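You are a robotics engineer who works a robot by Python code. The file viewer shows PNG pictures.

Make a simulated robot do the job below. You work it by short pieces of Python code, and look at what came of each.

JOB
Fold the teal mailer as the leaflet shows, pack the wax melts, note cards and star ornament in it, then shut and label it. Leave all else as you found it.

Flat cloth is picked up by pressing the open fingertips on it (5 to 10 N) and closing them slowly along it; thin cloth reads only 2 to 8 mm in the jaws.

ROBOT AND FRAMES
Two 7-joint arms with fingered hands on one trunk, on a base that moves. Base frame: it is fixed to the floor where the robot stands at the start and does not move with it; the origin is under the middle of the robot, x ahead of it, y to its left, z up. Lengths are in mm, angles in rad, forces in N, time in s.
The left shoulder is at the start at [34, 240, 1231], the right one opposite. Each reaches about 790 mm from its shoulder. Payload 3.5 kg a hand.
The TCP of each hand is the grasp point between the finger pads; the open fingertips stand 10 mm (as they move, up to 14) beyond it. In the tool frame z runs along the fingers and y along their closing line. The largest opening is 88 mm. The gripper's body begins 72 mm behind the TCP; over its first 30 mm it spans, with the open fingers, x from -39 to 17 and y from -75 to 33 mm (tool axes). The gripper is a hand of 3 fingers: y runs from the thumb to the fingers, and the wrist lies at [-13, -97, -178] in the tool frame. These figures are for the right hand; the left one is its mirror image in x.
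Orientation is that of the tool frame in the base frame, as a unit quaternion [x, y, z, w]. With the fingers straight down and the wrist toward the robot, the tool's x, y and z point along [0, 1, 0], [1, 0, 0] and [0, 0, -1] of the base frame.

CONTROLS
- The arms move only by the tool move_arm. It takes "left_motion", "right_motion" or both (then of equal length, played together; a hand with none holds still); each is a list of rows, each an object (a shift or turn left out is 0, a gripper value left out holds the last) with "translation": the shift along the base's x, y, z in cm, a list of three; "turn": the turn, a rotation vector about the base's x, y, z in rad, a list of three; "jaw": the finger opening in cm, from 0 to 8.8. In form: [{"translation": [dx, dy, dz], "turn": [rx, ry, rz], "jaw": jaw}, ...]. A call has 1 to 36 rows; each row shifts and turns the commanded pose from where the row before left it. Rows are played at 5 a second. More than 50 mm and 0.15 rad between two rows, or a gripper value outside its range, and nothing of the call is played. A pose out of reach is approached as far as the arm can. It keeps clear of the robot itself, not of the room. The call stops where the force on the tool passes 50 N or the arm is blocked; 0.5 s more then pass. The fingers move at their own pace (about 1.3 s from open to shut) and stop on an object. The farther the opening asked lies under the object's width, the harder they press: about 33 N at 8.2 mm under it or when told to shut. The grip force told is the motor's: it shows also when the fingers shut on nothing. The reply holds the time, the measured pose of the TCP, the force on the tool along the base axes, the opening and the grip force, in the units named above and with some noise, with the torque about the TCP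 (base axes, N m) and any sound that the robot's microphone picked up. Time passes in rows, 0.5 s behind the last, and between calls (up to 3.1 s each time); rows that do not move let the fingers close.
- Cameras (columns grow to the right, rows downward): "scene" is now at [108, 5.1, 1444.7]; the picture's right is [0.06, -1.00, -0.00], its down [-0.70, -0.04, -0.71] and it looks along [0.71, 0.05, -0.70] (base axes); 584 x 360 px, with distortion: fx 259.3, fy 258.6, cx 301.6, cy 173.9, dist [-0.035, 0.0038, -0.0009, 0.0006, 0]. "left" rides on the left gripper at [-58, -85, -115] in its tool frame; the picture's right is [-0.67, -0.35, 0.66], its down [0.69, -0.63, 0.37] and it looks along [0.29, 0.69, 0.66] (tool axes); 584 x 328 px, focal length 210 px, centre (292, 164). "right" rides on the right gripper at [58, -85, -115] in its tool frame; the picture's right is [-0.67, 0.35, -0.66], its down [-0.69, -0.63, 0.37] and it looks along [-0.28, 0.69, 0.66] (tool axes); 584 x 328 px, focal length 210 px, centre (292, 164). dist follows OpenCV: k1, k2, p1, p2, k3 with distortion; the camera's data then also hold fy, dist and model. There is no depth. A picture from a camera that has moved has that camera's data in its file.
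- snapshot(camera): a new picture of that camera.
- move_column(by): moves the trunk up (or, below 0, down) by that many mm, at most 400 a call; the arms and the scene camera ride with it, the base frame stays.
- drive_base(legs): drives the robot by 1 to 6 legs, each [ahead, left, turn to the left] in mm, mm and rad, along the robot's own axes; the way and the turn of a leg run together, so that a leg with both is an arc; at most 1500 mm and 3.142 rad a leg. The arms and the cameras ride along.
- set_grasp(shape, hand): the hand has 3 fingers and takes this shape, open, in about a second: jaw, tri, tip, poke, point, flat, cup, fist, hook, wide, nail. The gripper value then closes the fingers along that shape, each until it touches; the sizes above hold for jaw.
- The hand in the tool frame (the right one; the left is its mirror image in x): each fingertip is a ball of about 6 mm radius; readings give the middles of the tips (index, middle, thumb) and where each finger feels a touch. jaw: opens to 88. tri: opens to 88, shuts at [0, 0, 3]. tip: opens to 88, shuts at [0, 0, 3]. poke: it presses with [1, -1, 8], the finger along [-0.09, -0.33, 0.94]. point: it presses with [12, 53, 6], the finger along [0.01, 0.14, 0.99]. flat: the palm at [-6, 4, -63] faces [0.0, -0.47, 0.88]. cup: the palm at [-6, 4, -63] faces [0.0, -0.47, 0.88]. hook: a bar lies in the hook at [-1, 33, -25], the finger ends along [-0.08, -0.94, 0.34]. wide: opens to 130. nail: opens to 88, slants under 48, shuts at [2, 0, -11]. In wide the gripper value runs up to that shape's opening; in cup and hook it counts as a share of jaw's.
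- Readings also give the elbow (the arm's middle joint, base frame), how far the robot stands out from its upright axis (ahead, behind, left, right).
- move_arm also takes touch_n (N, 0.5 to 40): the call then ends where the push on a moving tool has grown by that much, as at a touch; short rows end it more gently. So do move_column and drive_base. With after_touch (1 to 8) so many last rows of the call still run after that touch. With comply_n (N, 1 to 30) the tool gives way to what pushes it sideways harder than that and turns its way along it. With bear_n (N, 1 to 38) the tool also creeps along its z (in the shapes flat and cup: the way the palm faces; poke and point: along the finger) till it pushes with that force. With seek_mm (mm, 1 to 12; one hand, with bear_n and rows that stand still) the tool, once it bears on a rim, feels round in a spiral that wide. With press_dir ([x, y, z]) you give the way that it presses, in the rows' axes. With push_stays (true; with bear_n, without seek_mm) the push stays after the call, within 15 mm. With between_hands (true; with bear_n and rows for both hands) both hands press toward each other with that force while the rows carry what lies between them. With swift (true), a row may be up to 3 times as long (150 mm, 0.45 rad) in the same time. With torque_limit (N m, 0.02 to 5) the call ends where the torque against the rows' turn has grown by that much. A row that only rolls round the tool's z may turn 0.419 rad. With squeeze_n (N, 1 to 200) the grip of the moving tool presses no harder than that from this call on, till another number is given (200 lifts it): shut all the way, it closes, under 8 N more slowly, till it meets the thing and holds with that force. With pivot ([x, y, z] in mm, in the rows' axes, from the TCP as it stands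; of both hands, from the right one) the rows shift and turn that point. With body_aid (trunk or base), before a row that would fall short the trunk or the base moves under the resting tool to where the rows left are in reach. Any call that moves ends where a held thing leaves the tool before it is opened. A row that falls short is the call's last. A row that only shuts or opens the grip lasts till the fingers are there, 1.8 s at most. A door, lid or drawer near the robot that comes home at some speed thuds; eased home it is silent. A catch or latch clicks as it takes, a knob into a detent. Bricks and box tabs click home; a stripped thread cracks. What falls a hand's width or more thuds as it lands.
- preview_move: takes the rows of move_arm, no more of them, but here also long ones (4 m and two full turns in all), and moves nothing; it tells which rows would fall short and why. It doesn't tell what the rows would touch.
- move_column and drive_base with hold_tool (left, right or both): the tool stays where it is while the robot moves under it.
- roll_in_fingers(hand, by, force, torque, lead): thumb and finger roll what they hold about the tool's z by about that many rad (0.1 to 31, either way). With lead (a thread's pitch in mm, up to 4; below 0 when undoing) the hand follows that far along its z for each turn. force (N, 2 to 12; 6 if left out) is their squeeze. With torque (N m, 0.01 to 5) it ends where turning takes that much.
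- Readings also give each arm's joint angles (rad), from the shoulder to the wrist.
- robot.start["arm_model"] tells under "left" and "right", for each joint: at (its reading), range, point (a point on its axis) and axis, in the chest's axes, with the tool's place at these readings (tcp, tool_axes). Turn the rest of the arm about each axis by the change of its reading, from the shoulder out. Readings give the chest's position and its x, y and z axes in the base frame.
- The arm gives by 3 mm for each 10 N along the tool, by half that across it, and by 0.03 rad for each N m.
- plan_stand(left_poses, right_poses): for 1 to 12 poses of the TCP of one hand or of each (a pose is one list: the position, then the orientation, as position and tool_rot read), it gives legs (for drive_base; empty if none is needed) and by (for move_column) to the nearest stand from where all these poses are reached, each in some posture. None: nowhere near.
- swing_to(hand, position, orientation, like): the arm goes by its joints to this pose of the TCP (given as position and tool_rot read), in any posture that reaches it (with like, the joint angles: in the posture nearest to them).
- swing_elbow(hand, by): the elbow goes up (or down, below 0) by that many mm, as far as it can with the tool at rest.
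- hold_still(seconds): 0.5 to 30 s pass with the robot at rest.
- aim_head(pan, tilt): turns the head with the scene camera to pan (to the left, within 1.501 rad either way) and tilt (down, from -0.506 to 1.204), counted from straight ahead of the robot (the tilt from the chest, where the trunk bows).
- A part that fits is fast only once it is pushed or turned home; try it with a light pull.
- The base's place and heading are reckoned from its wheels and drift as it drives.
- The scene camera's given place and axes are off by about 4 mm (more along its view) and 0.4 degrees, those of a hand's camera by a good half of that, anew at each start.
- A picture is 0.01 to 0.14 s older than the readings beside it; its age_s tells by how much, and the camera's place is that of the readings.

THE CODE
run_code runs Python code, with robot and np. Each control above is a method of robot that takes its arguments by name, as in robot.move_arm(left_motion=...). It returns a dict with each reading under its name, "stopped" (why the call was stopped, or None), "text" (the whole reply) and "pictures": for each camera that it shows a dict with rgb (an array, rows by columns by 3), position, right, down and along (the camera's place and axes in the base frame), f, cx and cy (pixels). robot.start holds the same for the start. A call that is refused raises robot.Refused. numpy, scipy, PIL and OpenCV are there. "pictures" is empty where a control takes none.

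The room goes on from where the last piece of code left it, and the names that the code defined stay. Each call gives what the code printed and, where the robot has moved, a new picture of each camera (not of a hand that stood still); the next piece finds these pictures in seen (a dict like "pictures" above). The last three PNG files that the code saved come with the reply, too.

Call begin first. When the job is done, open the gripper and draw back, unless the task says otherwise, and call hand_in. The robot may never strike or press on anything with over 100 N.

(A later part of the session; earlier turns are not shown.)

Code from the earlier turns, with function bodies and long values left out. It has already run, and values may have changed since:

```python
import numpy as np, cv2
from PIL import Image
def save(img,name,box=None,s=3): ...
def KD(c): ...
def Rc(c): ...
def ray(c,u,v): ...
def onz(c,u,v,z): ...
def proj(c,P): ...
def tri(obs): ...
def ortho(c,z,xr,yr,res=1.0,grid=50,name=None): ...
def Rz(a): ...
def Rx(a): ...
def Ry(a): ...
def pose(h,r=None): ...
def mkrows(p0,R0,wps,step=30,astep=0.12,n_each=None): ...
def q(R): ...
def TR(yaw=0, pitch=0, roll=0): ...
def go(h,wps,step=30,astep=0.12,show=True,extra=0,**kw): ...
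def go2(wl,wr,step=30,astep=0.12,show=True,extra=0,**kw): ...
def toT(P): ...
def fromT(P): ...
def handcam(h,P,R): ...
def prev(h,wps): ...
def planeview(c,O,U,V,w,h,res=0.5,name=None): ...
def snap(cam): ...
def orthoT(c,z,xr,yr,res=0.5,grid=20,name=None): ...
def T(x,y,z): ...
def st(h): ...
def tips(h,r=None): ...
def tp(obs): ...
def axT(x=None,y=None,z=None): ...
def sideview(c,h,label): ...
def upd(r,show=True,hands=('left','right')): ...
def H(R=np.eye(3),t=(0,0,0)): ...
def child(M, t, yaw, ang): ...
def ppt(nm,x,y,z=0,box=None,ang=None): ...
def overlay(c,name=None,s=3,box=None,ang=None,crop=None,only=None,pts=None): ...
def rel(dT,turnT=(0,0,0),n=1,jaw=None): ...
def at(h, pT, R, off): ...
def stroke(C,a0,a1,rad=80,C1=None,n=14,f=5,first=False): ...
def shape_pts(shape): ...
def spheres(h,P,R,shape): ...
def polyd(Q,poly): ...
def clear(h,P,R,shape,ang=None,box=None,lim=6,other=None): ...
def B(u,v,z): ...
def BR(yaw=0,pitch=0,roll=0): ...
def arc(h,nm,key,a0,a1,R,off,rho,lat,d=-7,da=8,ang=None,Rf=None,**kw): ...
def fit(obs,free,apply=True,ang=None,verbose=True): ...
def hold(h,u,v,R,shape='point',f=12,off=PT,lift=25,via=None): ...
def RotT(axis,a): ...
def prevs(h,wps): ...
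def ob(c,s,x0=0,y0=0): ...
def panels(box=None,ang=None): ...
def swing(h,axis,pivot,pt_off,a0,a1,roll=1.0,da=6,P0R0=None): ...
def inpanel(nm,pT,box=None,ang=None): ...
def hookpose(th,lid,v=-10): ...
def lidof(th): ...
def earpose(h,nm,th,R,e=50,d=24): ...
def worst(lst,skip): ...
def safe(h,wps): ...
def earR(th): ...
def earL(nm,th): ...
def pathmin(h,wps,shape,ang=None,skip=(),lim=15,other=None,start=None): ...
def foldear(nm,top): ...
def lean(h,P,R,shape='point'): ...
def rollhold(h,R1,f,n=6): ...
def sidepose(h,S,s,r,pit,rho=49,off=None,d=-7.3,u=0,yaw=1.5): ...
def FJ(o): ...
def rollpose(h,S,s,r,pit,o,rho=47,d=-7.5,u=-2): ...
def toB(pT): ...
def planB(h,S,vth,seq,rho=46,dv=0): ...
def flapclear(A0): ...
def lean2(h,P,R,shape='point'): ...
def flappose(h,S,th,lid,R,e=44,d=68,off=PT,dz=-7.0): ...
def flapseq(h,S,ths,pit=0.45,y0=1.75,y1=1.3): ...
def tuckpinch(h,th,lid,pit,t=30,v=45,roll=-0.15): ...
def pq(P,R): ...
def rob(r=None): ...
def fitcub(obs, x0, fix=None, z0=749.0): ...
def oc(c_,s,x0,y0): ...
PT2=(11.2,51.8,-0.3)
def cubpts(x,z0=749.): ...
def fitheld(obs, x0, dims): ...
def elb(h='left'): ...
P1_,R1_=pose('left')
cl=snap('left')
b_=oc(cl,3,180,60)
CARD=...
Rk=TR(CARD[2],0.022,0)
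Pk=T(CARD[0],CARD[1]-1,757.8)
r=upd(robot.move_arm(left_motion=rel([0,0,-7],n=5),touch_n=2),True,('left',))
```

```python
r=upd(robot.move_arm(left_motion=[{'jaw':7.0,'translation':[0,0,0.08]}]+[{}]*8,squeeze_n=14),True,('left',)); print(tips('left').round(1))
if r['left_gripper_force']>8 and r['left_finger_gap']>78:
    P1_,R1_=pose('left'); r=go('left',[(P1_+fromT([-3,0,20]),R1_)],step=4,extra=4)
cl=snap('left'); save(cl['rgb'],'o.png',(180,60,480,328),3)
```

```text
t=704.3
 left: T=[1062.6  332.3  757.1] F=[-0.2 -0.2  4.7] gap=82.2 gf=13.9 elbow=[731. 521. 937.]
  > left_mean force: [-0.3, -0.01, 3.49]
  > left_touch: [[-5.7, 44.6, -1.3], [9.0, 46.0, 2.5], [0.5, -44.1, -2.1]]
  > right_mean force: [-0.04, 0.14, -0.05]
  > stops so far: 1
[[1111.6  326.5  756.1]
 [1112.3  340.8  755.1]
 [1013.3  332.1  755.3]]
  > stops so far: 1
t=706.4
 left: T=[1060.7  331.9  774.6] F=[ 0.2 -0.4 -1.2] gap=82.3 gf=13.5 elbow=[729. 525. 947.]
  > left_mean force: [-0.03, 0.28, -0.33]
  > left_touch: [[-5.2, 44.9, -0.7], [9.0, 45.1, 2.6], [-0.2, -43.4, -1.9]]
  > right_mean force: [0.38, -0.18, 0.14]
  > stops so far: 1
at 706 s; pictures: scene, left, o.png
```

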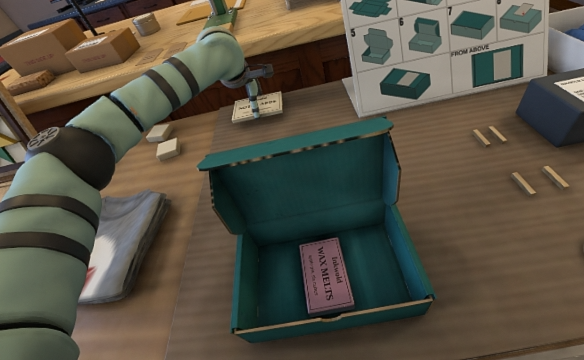

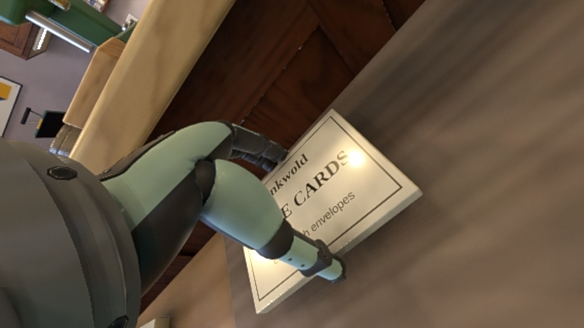

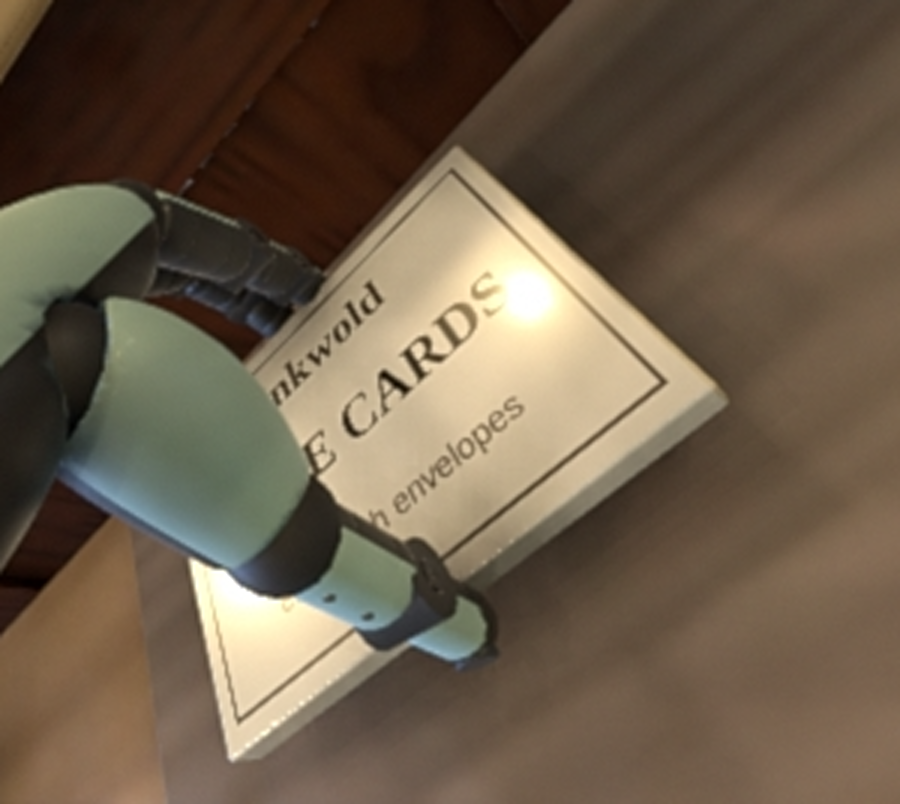

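```python
b_=oc(cl,3,180,60)
Ck,Mk=fitheld([b_((1,-1,1),457,146),b_((-1,-1,1),719,388),b_((-1,-1,0),728,403),b_((-1,1,1),229,760),b_((-1,1,0),258,756)],[1060,333,772,0,0,0],CARD[3:6])
P1_,R1_=pose('left'); krel=(R1_.T@(Ck-P1_),R1_.T@Mk); print(krel[0].round(1), r['left_fingertips'])
W=[(T(1000,365,800),R1_)]; safe('left',W); r=go('left',W,step=12)
r=upd(robot.move_column(by=150,hold_tool='left'),False); print(elb())
W=[(T(880,435,830),R1_)]; safe('left',W); r=go('left',W,step=15)
r=upd(robot.move_column(by=140,hold_tool='left')); rob()
upd(robot.aim_head(pan=0.4,tilt=0.8),False)
```

```text
[1063.8  333.8  771.5] [-0.006 -0.055  0.055] [0.4 0.1 0.4 0.3 0.4]
[1.9 3.  3.2] [[-5.2, 49.0, 1.9], [9.1, 49.6, 3.0], [-0.8, -49.3, 0.9]]
  > stops so far: 1
t=708.2
 left: T=[999.6 364.9 799.9] F=[ 0.1 -0.4 -0.4] gap=82.3 gf=13.9 elbow=[699. 590. 968.]
  > left_touch: [[-5.6, 45.2, -0.1], [8.7, 45.2, 3.2], [0.2, -44.2, -1.1]]
  > stops so far: 1
  > stops so far: 1
[ 665.  527. 1061.]
  > stops so far: 1
t=713.5
 left: T=[879.6 434.5 832.1] F=[-0.6 -0.2 -0.2] gap=82.5 gf=14.6 elbow=[ 620.  661. 1118.]
  > left_touch: [[-5.2, 45.2, -0.4], [9.4, 43.4, 3.1], [-0.2, -43.8, -1.9]]
  > stops so far: 1
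t=716.3
 left: T=[880.1 434.9 831.4] F=[-0.  -0.3 -0.3] gap=79.8 gf=14.0 elbow=[ 604.  609. 1172.]
 right: T=[ 403.5 -108.8 1246.3] F=[-0.4  0.3 -1. ] gap=80.7 gf=0.0 elbow=[ -29. -151. 1372.]
  > left_touch: [[-4.8, 43.9, -0.7], [8.9, 43.6, 2.8], [-0.3, -45.2, -0.4]]
  > stops so far: 1
axis T [179.  327.7] heading -0.512 chest [ 166.  333. 1253.] shL [ 322.  521. 1251.] shR [  86.  102. 1251.] travel [-328.0, 127.0] out [614.0, 261.0, 521.0, 592.0]
  > stops so far: 1
at 718 s; pictures: scene, right, left
```

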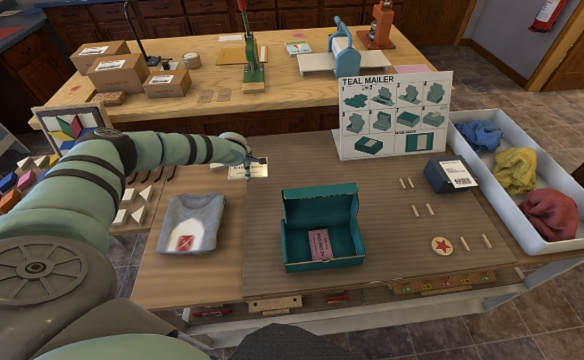

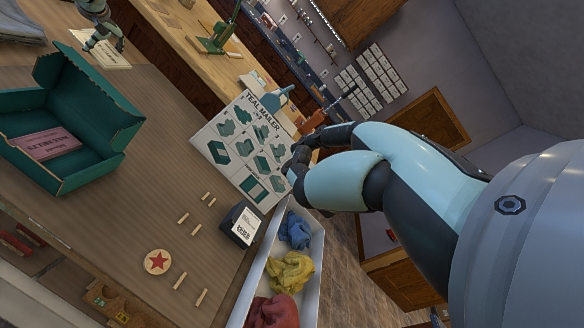

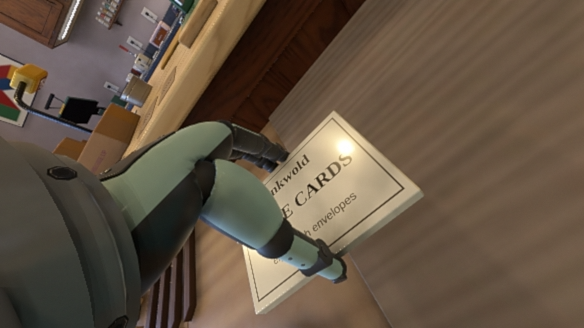

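```python
Rk2=BR(0,0.0,0)
Pin=T(*B(-3,0,27.2))
W=[(T(720,442,845),Rk2),(T(548,442,848),Rk2),(T(548,231,850),Rk2)]
W2=[(Pin+[0,0,70],Rk2),(Pin,Rk2)]
print(prevs('left',W+W2)); print(pathmin('left',W,('jaw',86),lim=30)); print(pathmin('left',W2,('jaw',88),lim=20,start=W[-1]))
r=go('left',W,step=18,extra=2)
cl=snap('left'); c=snap('scene'); overlay(cl,'o.png',2,only=['base','front','back','sL','sR','lid','tuck','fR'])
```

```text
every row is in reach
{'lid': ('cam', 29.4, 0), 'sL': ('mid3', 24.1, 2), 'r1L': ('mid3', 24.1, 2), 'r2L': ('mid3', 24.2, 2), 'fL': ('mid2', 15.8, 2)}
{'lid': ('mid2', 9.9, 1), 'front': ('th3', 7.4, 1), 'back': ('mid2', 8.7, 1), 'base': ('mid3', 16.2, 1), 'table': ('mid3', 18.2, 1)}
  > stops so far: 1
t=725.2
 left: T=[547.1 230.  851.8] F=[0.2 0.8 0. ] gap=79.4 gf=13.3 elbow=[ 516.  523. 1018.]
  > left_mean force: [-0.15, -0.2, -0.66]
  > left_touch: [[-5.4, 44.2, 2.5], [8.3, 45.5, 3.9], [0.1, -45.1, -0.8]]
  > right_mean force: [0.06, 0.1, -0.12]
  > stops so far: 1
at 725 s; pictures: scene, left, o.png
```

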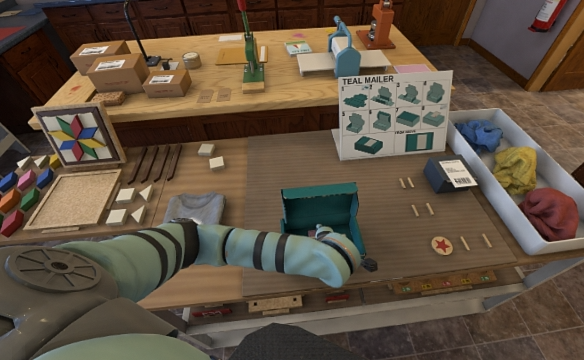

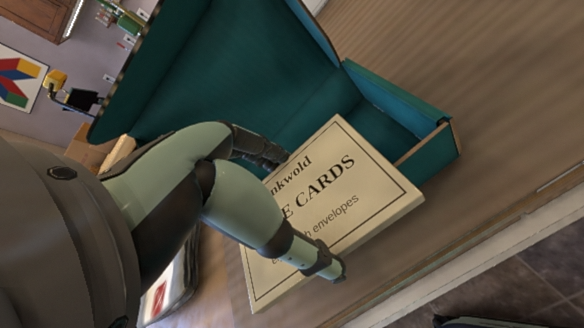

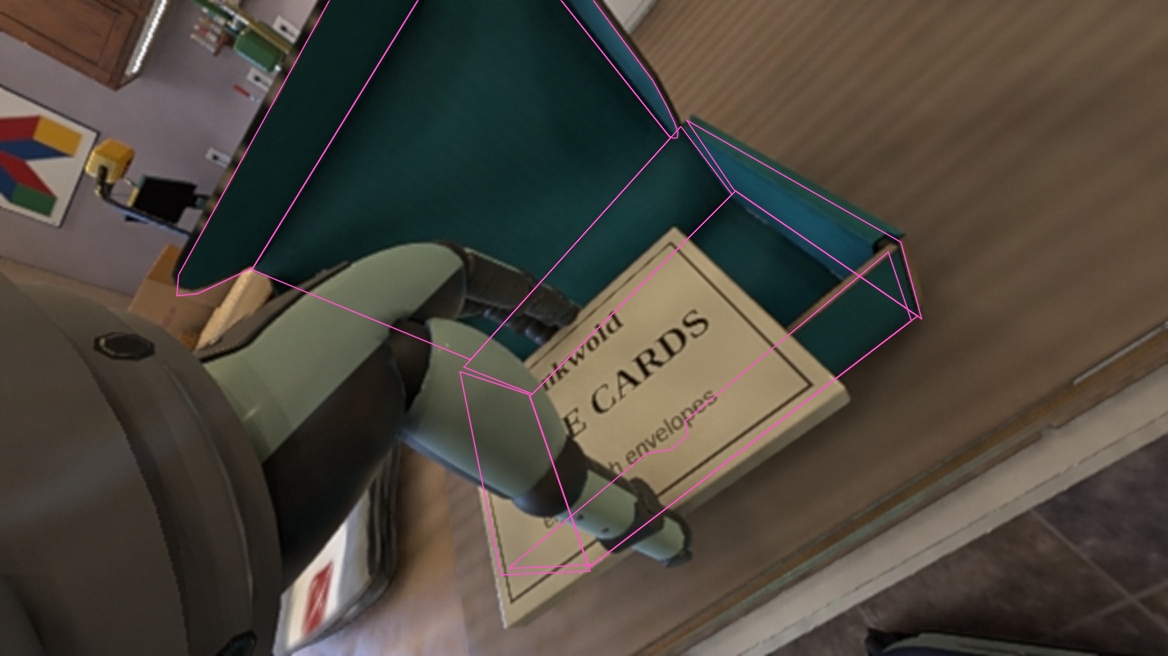

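```python
Pin=T(*B(-2,0,27.2))
r=go('left',[(Pin+[0,0,68],Rk2),(Pin+[0,0,45],Rk2)],step=14,show=False)
r=go('left',[(Pin+[0,0,8],Rk2),(Pin+[0,0,-3],Rk2)],step=5,touch_n=2.5); print(toB(toT(pose('left')[0])).round(1))
cl=snap('left'); save(cl['rgb'],'o.png',(180,40,520,328),3)
```

```text
> stops so far: 1
  > stops so far: 1
  > stops so far: 1
  > stopped in row 11 (left hand): the force on the tool changed by as much as was asked; the commanded pose now lies on the row's line, as far along as the tool got
t=729.7
 left: T=[608.4 229.2 782.6] F=[ 1.1  1.  -0.4] gap=79.9 gf=13.7 elbow=[ 538.  518. 1039.]
  > left_touch: [[-5.4, 44.2, 0.7], [8.5, 44.0, 3.2], [-1.3, -44.9, 0.8]]
  > stops so far: 1
  > stopped in row 11 (left hand): the force on the tool changed by as much as was asked; the commanded pose now lies on the row's line, as far along as the tool got
[-0.6 -1.2 33.6]
at 730 s; pictures: scene, left, o.png
```

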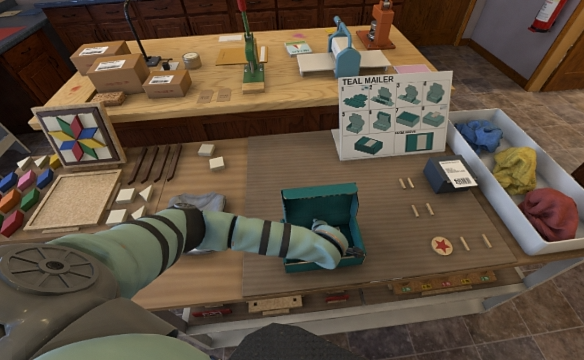

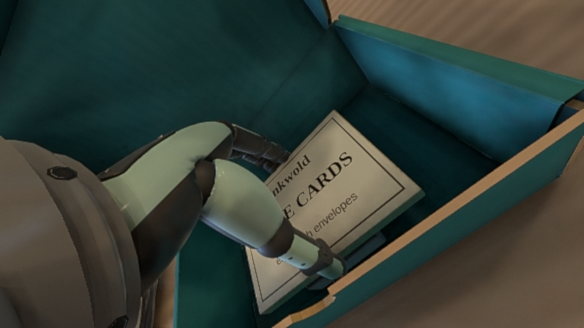

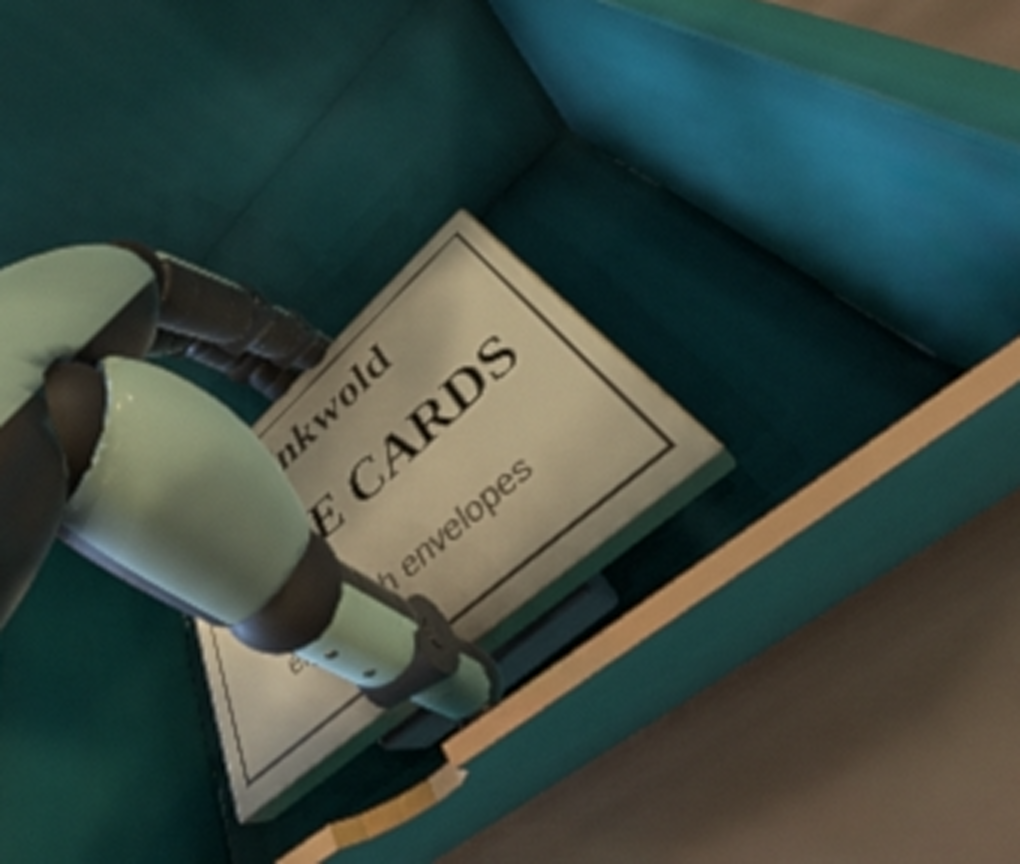

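```python
r=upd(robot.move_arm(left_motion=rel([-1,0.5,-7],n=4)+[{}]*3),True,('left',)); print(toB(toT(pose('left')[0])).round(1))
```

```text
t=731.1
 left: T=[607.  228.4 779.2] F=[-0.1  1.3 13.9] gap=79.9 gf=14.3 elbow=[ 537.  515. 1038.]
  > left_mean force: [0.88, 1.17, 13.43]
  > left_touch: [[-4.8, 44.5, 0.4], [8.8, 43.5, 3.5], [-0.2, -44.7, -0.9]]
  > right_mean force: [-0.15, 0.26, 0.15]
  > stops so far: 1
[-2.1 -1.9 30.2]
at 731 s; pictures: scene
```

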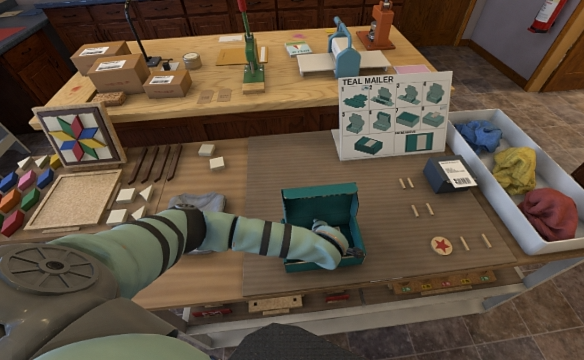

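```python
r=upd(robot.move_arm(left_motion=rel([0,0,3.5],n=2)+[{}]*2),True,('left',))
r=upd(robot.move_arm(left_motion=[{'jaw':9.5}]+[{}]*3),True,('left',)); print(np.array([toB(t) for t in tips('left')]).round(1))
P1_,R1_=pose('left')
W=[(P1_+[0,0,20],R1_),(P1_+[0,0,68],R1_),(T(540,232,855),R1_)]
safe('left',W); r=go('left',W,step=12,extra=1)
cl=snap('left'); overlay(cl,'o.png',2,only=['base'])
```

```text
t=732.0
 left: T=[606.3 229.1 778.7] F=[ 0.6 -1.5  7.5] gap=79.9 gf=13.7 elbow=[ 540.  519. 1038.]
  > left_mean force: [0.45, -0.95, 7.39]
  > left_touch: [[-5.3, 43.5, 0.6], [8.8, 44.4, 3.2], [-1.1, -45.3, 0.5]]
  > right_mean force: [0.37, 0.03, 0.26]
  > stops so far: 1
t=735.6
 left: T=[608.2 230.  780.1] F=[-0.5 -0.  -0.2] gap=96.9 gf=0.0 elbow=[ 536.  515. 1040.]
  > left_mean force: [0.09, -0.08, 0.37]
  > right_mean force: [0.01, 0.18, 0.14]
  > stops so far: 1
[[ 53.   -5.3  31.5]
 [ 52.5   8.2  29.7]
 [-55.2   0.3  31.8]]
  > stops so far: 1
t=738.5
 left: T=[537.2 231.7 852.9] F=[-0.2 -0.1  0.2] gap=96.6 gf=0.0 elbow=[ 505.  524. 1010.]
  > stops so far: 1
at 738 s; pictures: scene, left, o.png
```

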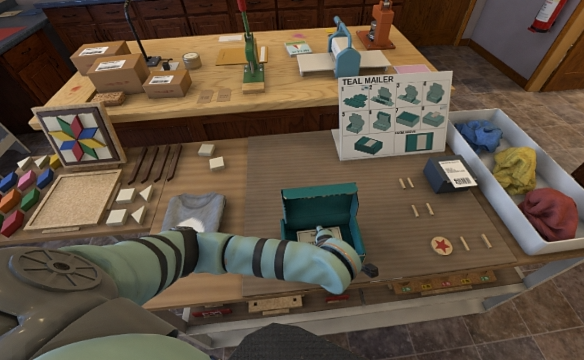

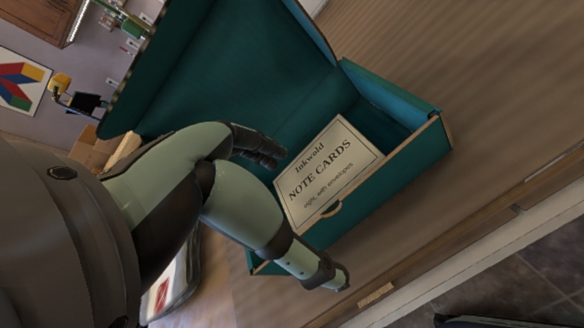

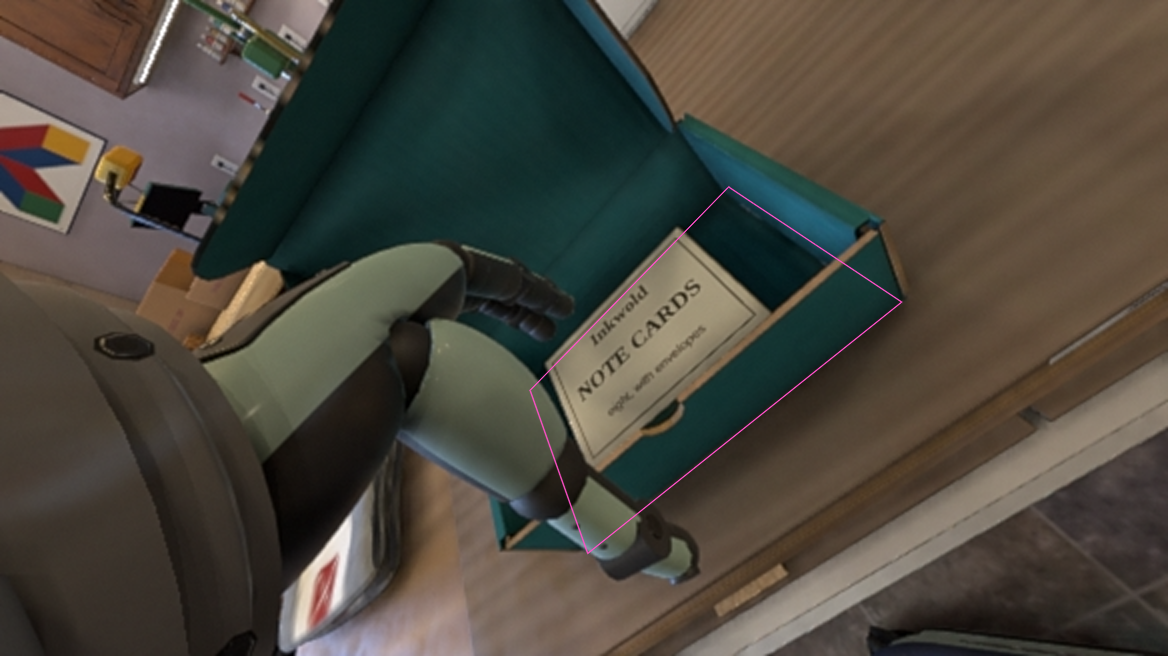

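```python
W=[(T(540,330,900),TR(-0.3,0.1)),(T(660,470,960),TR(-0.8,0.3))]
print(pathmin('left',W,('jaw',96),lim=30)); safe('left',W); r=go('left',W,step=25)
upd(robot.set_grasp(shape='jaw',hand='left'),False)
r=upd(robot.drive_base(legs=[[0,0,0.512]])); rob()
r=upd(robot.drive_base(legs=[[0,-100,0]])); rob()
upd(robot.aim_head(pan=0,tilt=0.75),False)
```

```text
{'fL': ('idx3', 11.3, 1)}
  > stops so far: 1
t=742.2
 left: T=[659.6 471.3 959.8] F=[-0.2  0.5 -0.7] gap=96.6 gf=0.2 elbow=[ 497.  762. 1313.]
  > stops so far: 1
  > stops so far: 1
t=744.8
 left: T=[527.7 688.6 959.7] F=[-0.1  0.6 -0.1] gap=85.5 gf=0.0 elbow=[ 240.  862. 1314.]
 right: T=[ 588.4   58.9 1247. ] F=[-0.3  0.9  0. ] gap=80.7 gf=0.1 elbow=[ 230. -188. 1382.]
  > stops so far: 1
axis T [177.8 328.2] heading 0.005 chest [ 163.  327. 1254.] shL [ 207.  567. 1252.] shR [ 207.   87. 1252.] travel [-329.0, 125.0] out [455.0, 238.0, 607.0, 590.0]
t=746.5
 left: T=[526.8 587.5 960.3] F=[-0.4  0.6 -0.1] gap=85.5 gf=0.0 elbow=[ 238.  764. 1313.]
 right: T=[ 589.3  -43.6 1246. ] F=[ 0.2 -0.7  0.4] gap=80.7 gf=0.1 elbow=[ 234. -286. 1381.]
  > stops so far: 1
axis T [178.6 230.3] heading 0.0 chest [ 163.  224. 1254.] shL [ 206.  464. 1253.] shR [ 207.  -16. 1252.] travel [-329.0, 125.0] out [455.0, 238.0, 603.0, 595.0]
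  > stops so far: 1
at 748 s; pictures: scene, right, left
```

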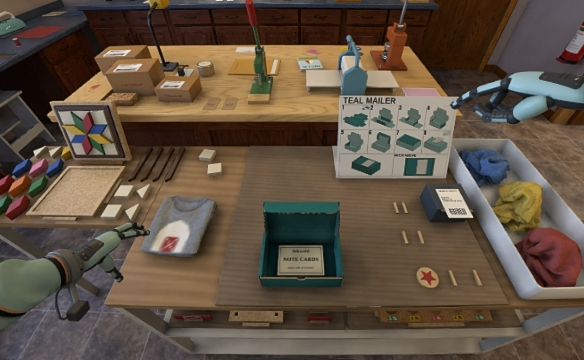

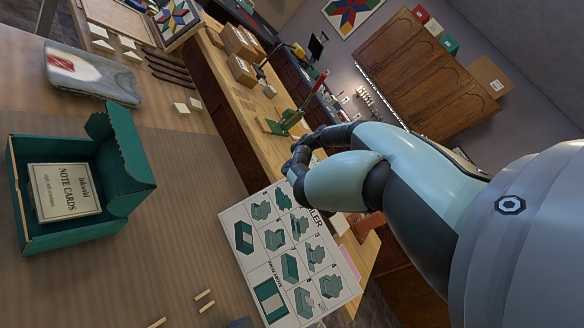

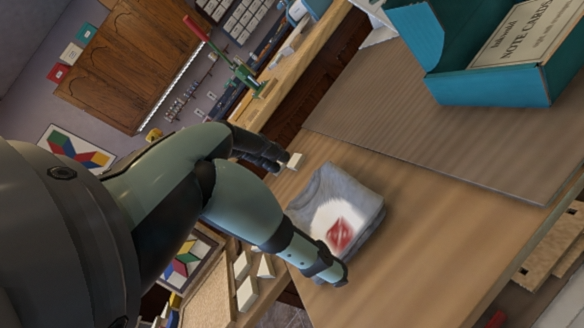

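```python
upd(robot.set_grasp(shape='jaw',hand='right'),False)
WRt=[(T(600,-120,1000),TR(0.1,0.15))]; WL=[(T(620,560,960),TR(-0.5,0.3))]
safe('right',WRt); safe('left',WL); r=go2(WL,WRt,step=35); cR1=snap('right')
r=upd(robot.move_column(by=-60,hold_tool='both')); rob()
WRt=[(T(555,-115,830),TR(0,0),86)]; safe('right',WRt); r=go('right',WRt,extra=2)
cr=snap('right'); c=snap('scene')
a1=orthoT(cr,759,(520,630),(-170,-60),0.25,10); a2=orthoT(c,759,(520,630),(-170,-60),0.25,10); Image.fromarray(np.hstack([a1,a2])).save('o.png')
overlay(c,'o1.png',5,crop=(230,150,380,300))
```

```text
> stops so far: 1
  > stops so far: 1
t=751.6
 left: T=[619.9 561.5 960.8] F=[ 0.  -0.6  1.3] gap=85.5 gf=0.1 elbow=[ 301.  758. 1281.]
 right: T=[ 600.9 -120.3 1001.8] F=[0.2 1.2 0.4] gap=87.7 gf=0.1 elbow=[ 245. -309. 1206.]
  > stops so far: 1
t=753.1
 left: T=[619.3 561.2 962.1] F=[-1.5 -0.7 -0.3] gap=85.5 gf=0.1 elbow=[ 292.  753. 1269.]
 right: T=[ 602.  -121.6 1003.4] F=[-0.2 -0.3 -0.3] gap=87.7 gf=0.0 elbow=[ 249. -313. 1215.]
  > stops so far: 1
axis T [178.7 230.7] heading 0.0 chest [ 177.  229. 1196.] shL [ 221.  469. 1192.] shR [ 222.  -11. 1192.] travel [-269.0, 185.0] out [500.0, 237.0, 599.0, 609.0]
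  > stops so far: 1
t=754.8
 right: T=[ 553.1 -115.7  829.1] F=[ 0.4 -0.3  0. ] gap=78.8 gf=0.1 elbow=[ 229. -294. 1078.]
  > left_mean force: [-0.19, -0.23, 0.3]
  > right_mean force: [0.07, -0.09, -0.64]
  > stops so far: 1
at 755 s; pictures: scene, right, left, o.png, o1.png
```

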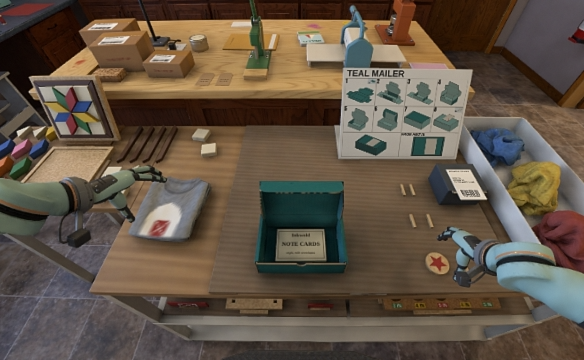

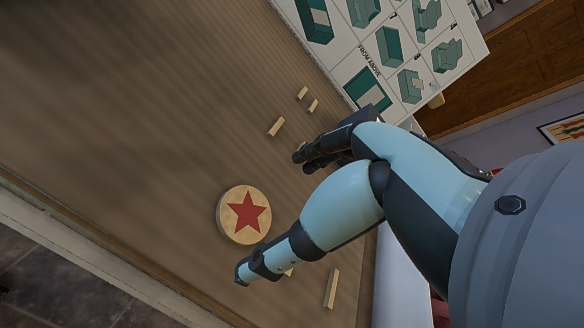

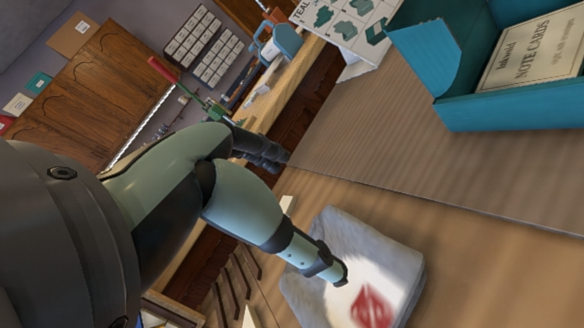

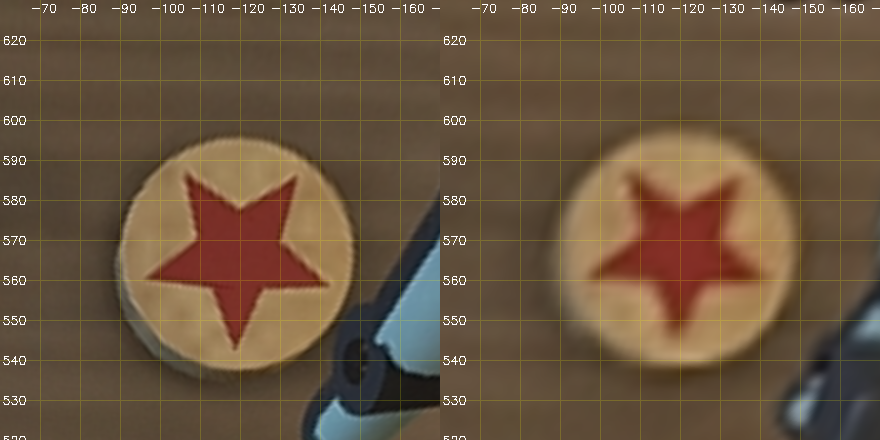

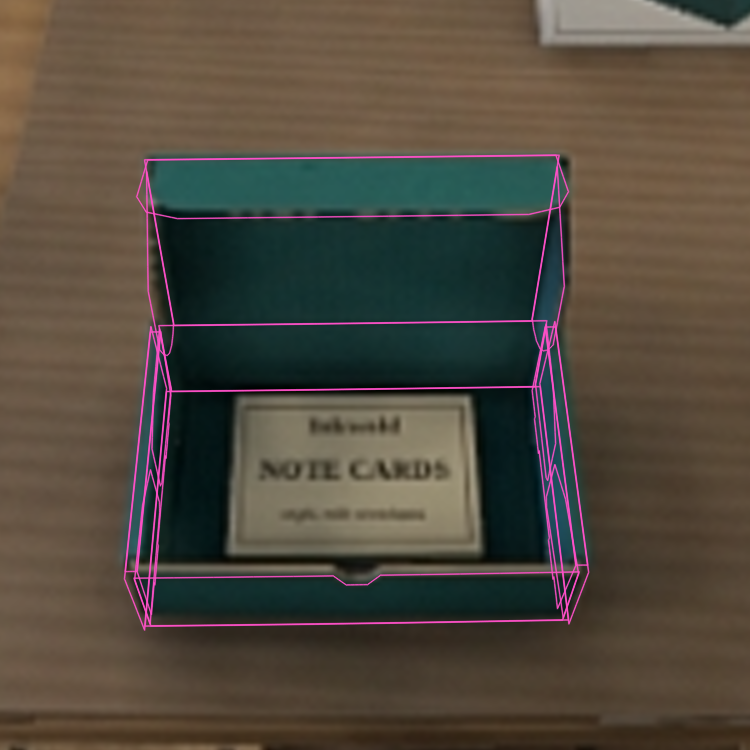

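```python
Rs=TR(0,0.01); Ps=T(567,-118.3,758.6)
W=[(Ps+[0,0,25],Rs,82),(Ps+[0,0,6],Rs,82)]; safe('right',W); go('right',W,step=15,show=False)
r=go('right',[(Ps,Rs,82)],step=3,touch_n=4,extra=1); print(tips('right').round(1))
r=upd(robot.move_arm(right_motion=[{'jaw':3.0}]+[{}]*8,squeeze_n=10),True,('right',)); print(tips('right').round(1))
if r['right_gripper_force']>6 and r['right_finger_gap']>45:
    P1_,R1_=pose('right'); r=go('right',[(P1_+[0,0,25],R1_)],step=6,extra=3)
cr=snap('right'); save(cr['rgb'],'o.png',(180,80,400,300),4)
```

```text
> stops so far: 1
  > stops so far: 1
  > stops so far: 1
t=759.4
 right: T=[ 567.4 -118.   759.6] F=[-0.4 -0.5  0.8] gap=79.5 gf=0.1 elbow=[ 234. -268. 1032.]
  > stops so far: 1
[[ 613.3 -112.3  757.4]
 [ 614.6 -127.3  756.7]
 [ 520.7 -118.6  756.5]]
t=761.8
 right: T=[ 566.8 -118.1  758.7] F=[ 0.  -1.   0.8] gap=50.5 gf=9.9 elbow=[ 234. -268. 1032.]
  > left_mean force: [-0.12, 0.1, 0.09]
  > right_mean force: [0.2, -0.05, 1.0]
  > right_touch: [[3.4, 28.1, 3.1], [-9.9, 30.6, 3.4], [0.0, -26.7, 3.8]]
  > stops so far: 1
[[ 598.6 -112.7  756.1]
 [ 599.7 -127.9  755.7]
 [ 535.8 -118.5  756.7]]
  > stops so far: 1
t=763.6
 right: T=[ 566.9 -117.8  783. ] F=[ 0.9 -0.6 -0.8] gap=50.5 gf=9.9 elbow=[ 235. -277. 1045.]
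  > left_mean force: [0.04, -0.04, -0.03]
  > right_mean force: [-0.02, -0.11, -0.61]
  > right_touch: [[3.5, 28.2, 4.0], [-9.7, 29.1, 4.1], [-1.0, -27.0, 2.7]]
  > stops so far: 1
at 764 s; pictures: scene, right, o.png
```

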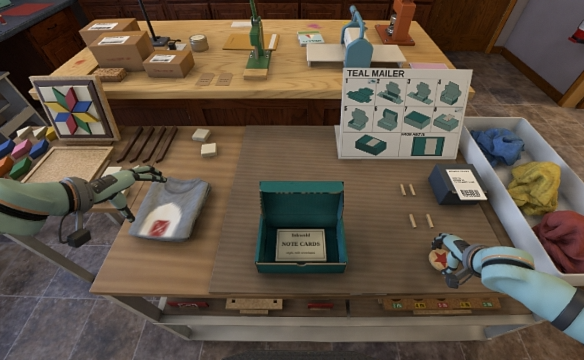

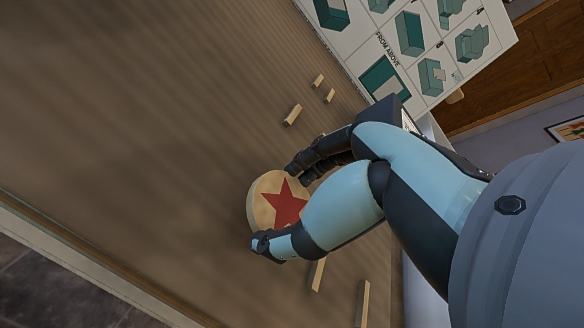

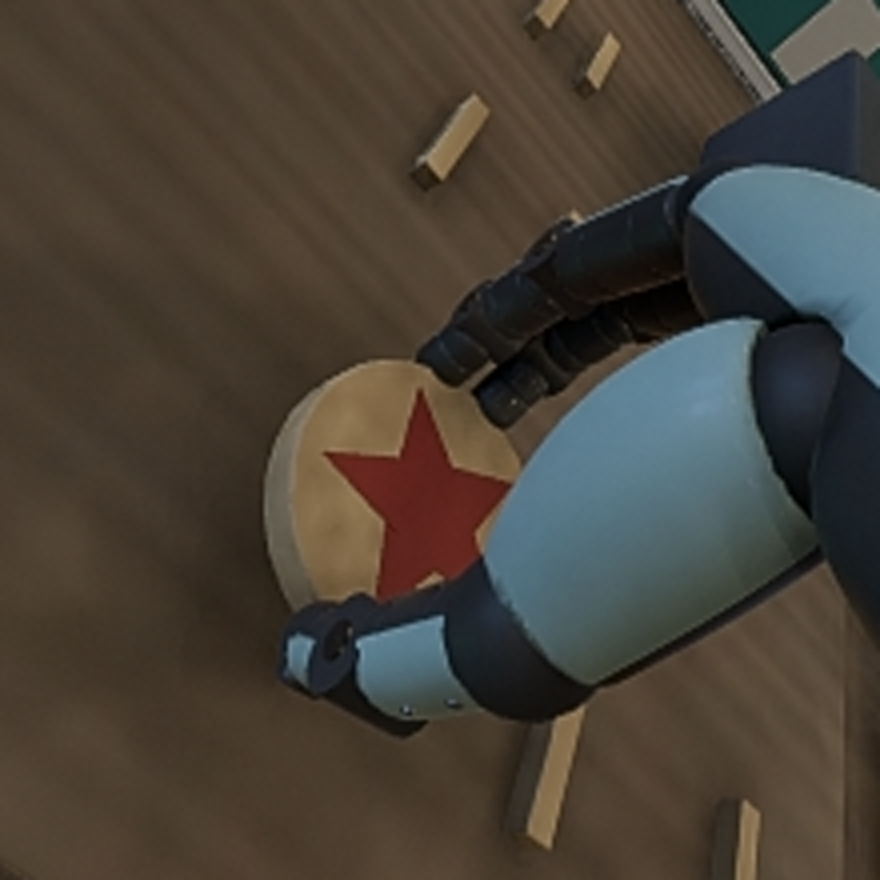

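```python
Rs2=BR(0.1,0.01)
Pin=T(*B(0,0,40))
W=[(T(560,-100,850),Rs),(T(560,100,855),Rs2),(T(560,228,850),Rs2),(Pin+[0,0,55],Rs2),(Pin+[0,0,14],Rs2)]
print(pathmin('right',W,('jaw',52),lim=25)); safe('right',W+[(Pin,Rs2)])
r=go('right',W,step=22)
r=go('right',[(Pin+[0,0,-4],Rs2)],step=3,touch_n=3.2); print(toB(toT(pose('right')[0])).round(1))
cr=snap('right'); overlay(cr,'o.png',2,only=['base','front','sL'])
```

```text
{'fR': ('mid1', 16.7, 2), 'lid': ('mid1', 19.0, 4), 'back': ('mid2', 21.5, 4)}
  > stops so far: 1
t=769.0
 right: T=[609.4 230.4 803.9] F=[ 0.2 -0.3 -0.9] gap=49.6 gf=9.9 elbow=[394. -56. 946.]
  > right_touch: [[2.7, 28.6, 4.0], [-8.7, 29.7, 2.9], [-1.7, -27.2, 2.9]]
  > stops so far: 1
  > stops so far: 1
  > stopped in row 7 (right hand): the force on the tool changed by as much as was asked; the commanded pose now lies on the row's line, as far along as the tool got
t=771.0
 right: T=[608.  230.2 789.5] F=[-0.5  0.3  1.4] gap=49.6 gf=10.2 elbow=[394. -56. 942.]
  > right_touch: [[3.3, 27.7, 4.2], [-7.5, 29.7, 3.4], [0.4, -26.8, 2.7]]
  > stops so far: 1
  > stopped in row 7 (right hand): the force on the tool changed by as much as was asked; the commanded pose now lies on the row's line, as far along as the tool got
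[-1.  -0.2 40.5]
at 771 s; pictures: scene, right, o.png
```

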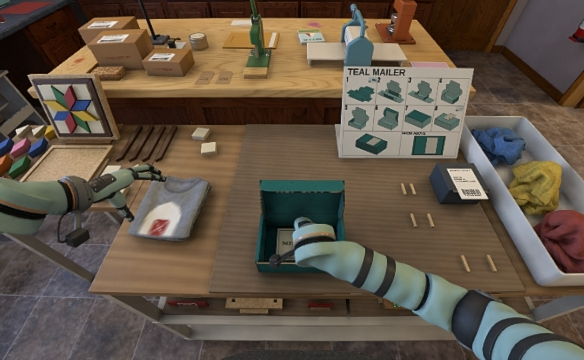

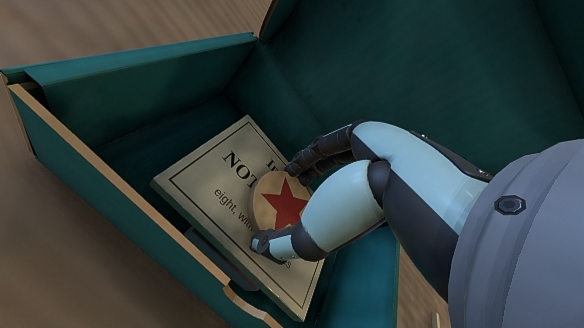

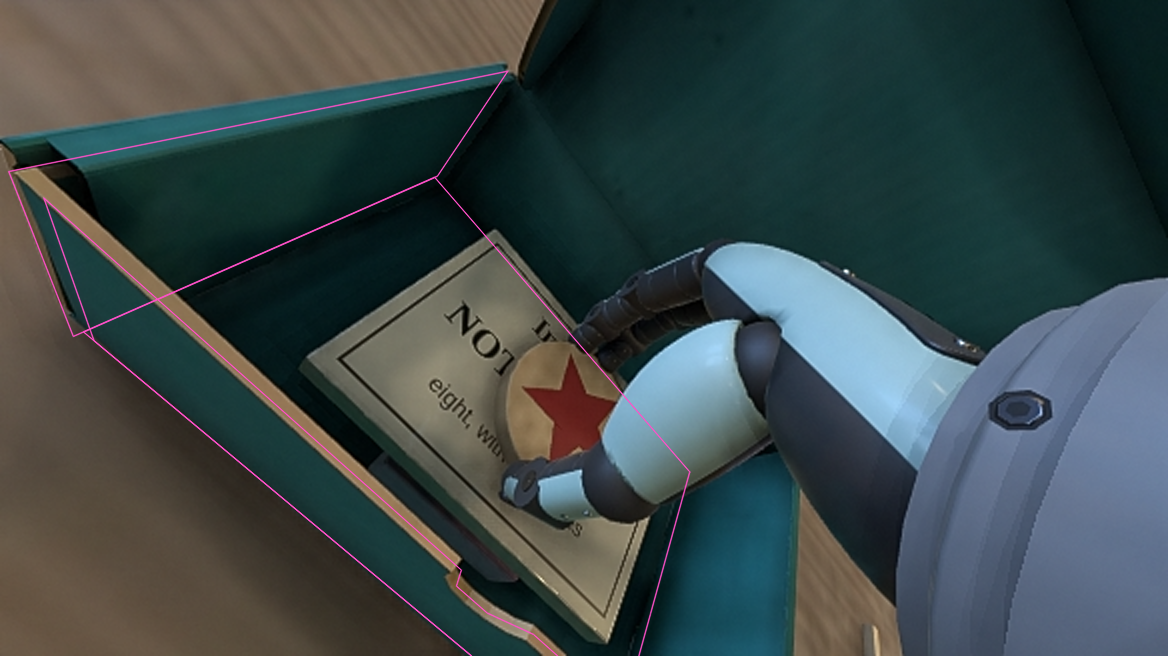

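```python
r=upd(robot.move_arm(right_motion=[{'jaw':7.2}]+[{}]*3),False)
P1_,R1_=pose('right')
W=[(P1_+[0,0,20],R1_),(P1_+fromT([-10,0,55]),R1_),(T(545,215,860),BR(0.1,0.05))]
safe('right',W); r=go('right',W,step=15,extra=2)
cr=snap('right'); c=snap('scene'); overlay(cr,'o.png',3,only=['base','front','sL','sR','back','fL'],crop=(60,0,440,328)); save(c['rgb'],'o1.png',(240,170,365,290),7)
```

```text
> stops so far: 1
  > stops so far: 1
t=775.1
 right: T=[545.  216.3 861.2] F=[-0.1  0.1  0.4] gap=71.8 gf=0.1 elbow=[355. -60. 924.]
  > left_mean force: [0.29, 0.2, 0.12]
  > right_mean force: [-0.44, -0.09, 0.36]
  > stops so far: 1
at 775 s; pictures: scene, right, o.png, o1.png
```

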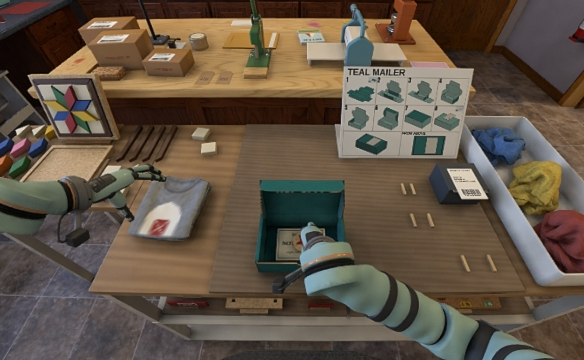

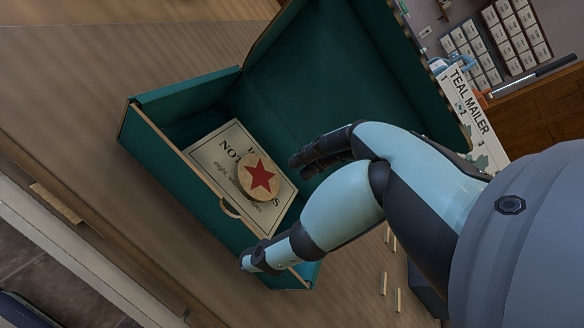

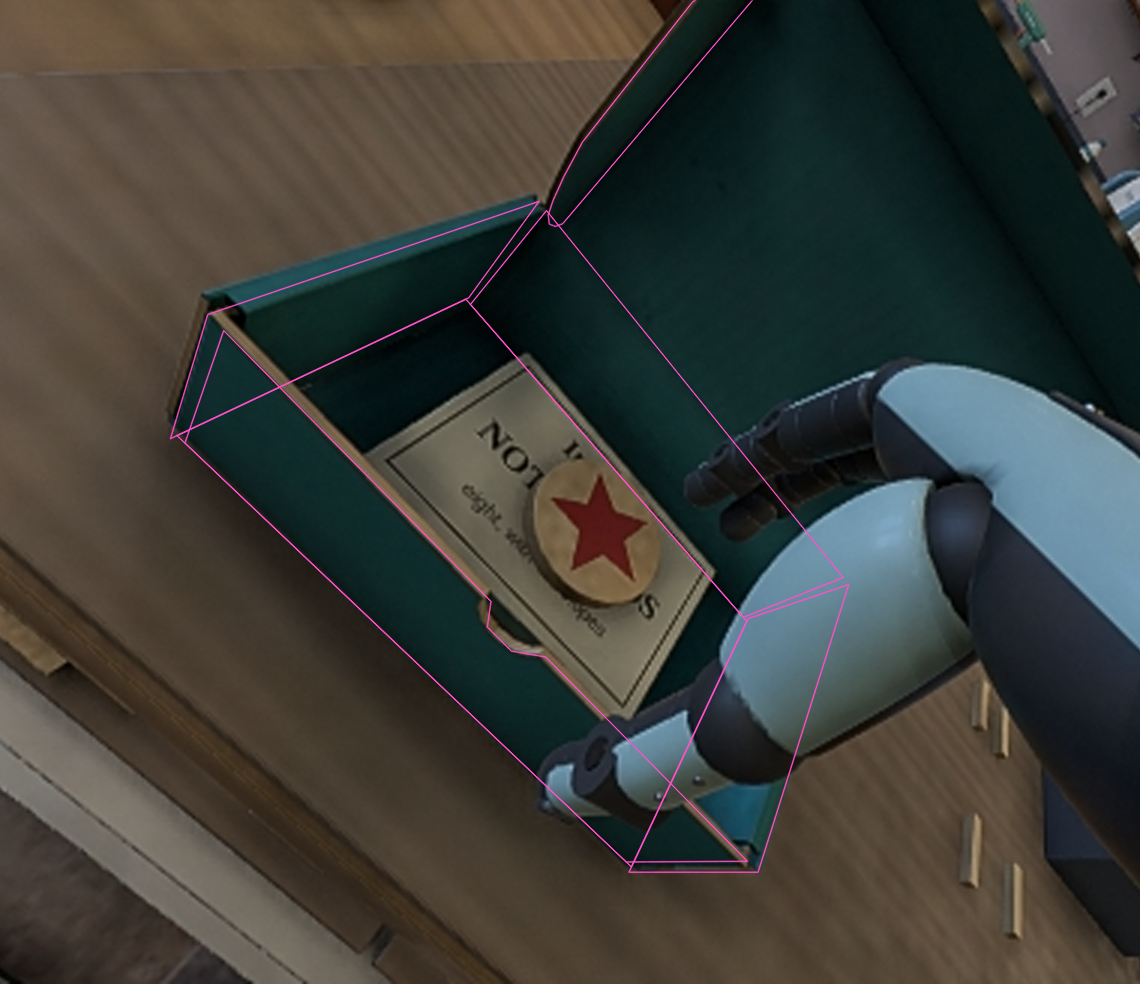

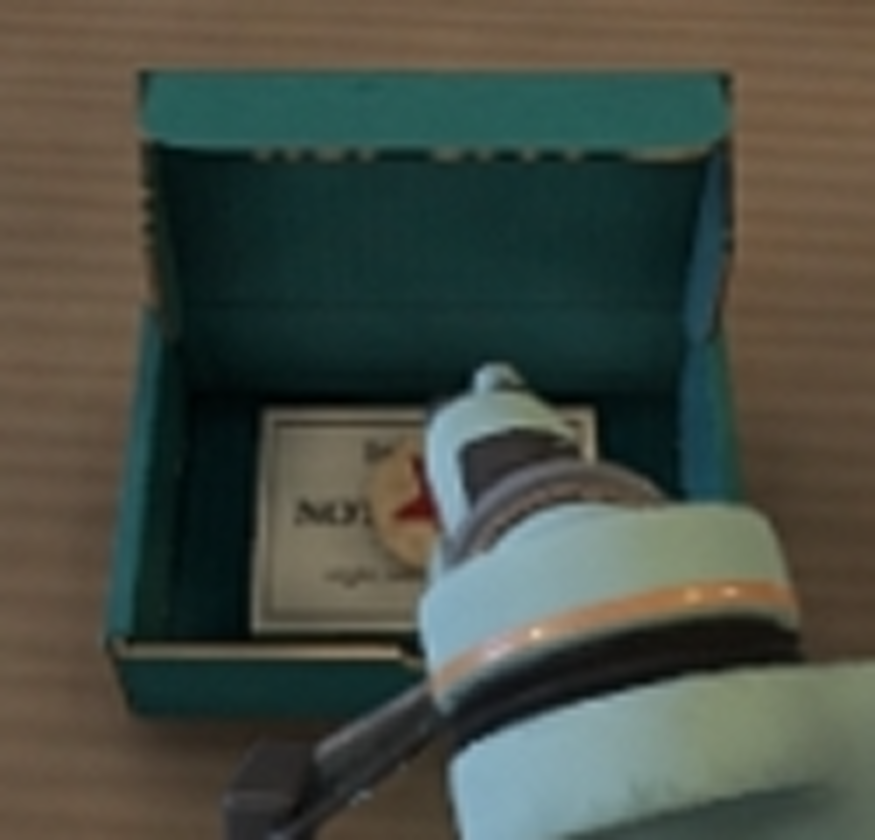

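```python
cR2=cr
upd(robot.set_grasp(shape='point',hand='left'),False)
Rh=BR(-1.45,0.3,0)
Ph=at('left',B(5,106,66+6),Rh,PT2)
W=[(Ph+fromT([-20,60,70]),Rh),(Ph+fromT([0,12,28]),Rh)]
print(pathmin('left',W+[(Ph,Rh)],'point',lim=20)); safe('left',W+[(Ph,Rh)])
r=go('left',W,step=25,extra=2)
cl=snap('left'); overlay(cl,'o.png',4,only=['base','front','sL','sR','back','fL','r2L'],crop=(230,30,520,300))
```

```text
> stops so far: 1
{'sL': ('idx3', -3.7, 2), 'r1L': ('idx3', -3.7, 2), 'r2L': ('idx3', -0.1, 2), 'eFL': ('idx3', 16.9, 2), 'eBL': ('idx3', 12.3, 2)}
  > stops so far: 1
t=779.7
 left: T=[617.  399.1 832.2] F=[-1.   0.3  0.3] gap=0.1 gf=0.0 elbow=[ 438.  686. 1158.]
  > left_mean force: [0.37, -0.17, -0.2]
  > right_mean force: [0.16, -0.1, 0.38]
  > stops so far: 1
at 780 s; pictures: scene, left, o.png
```

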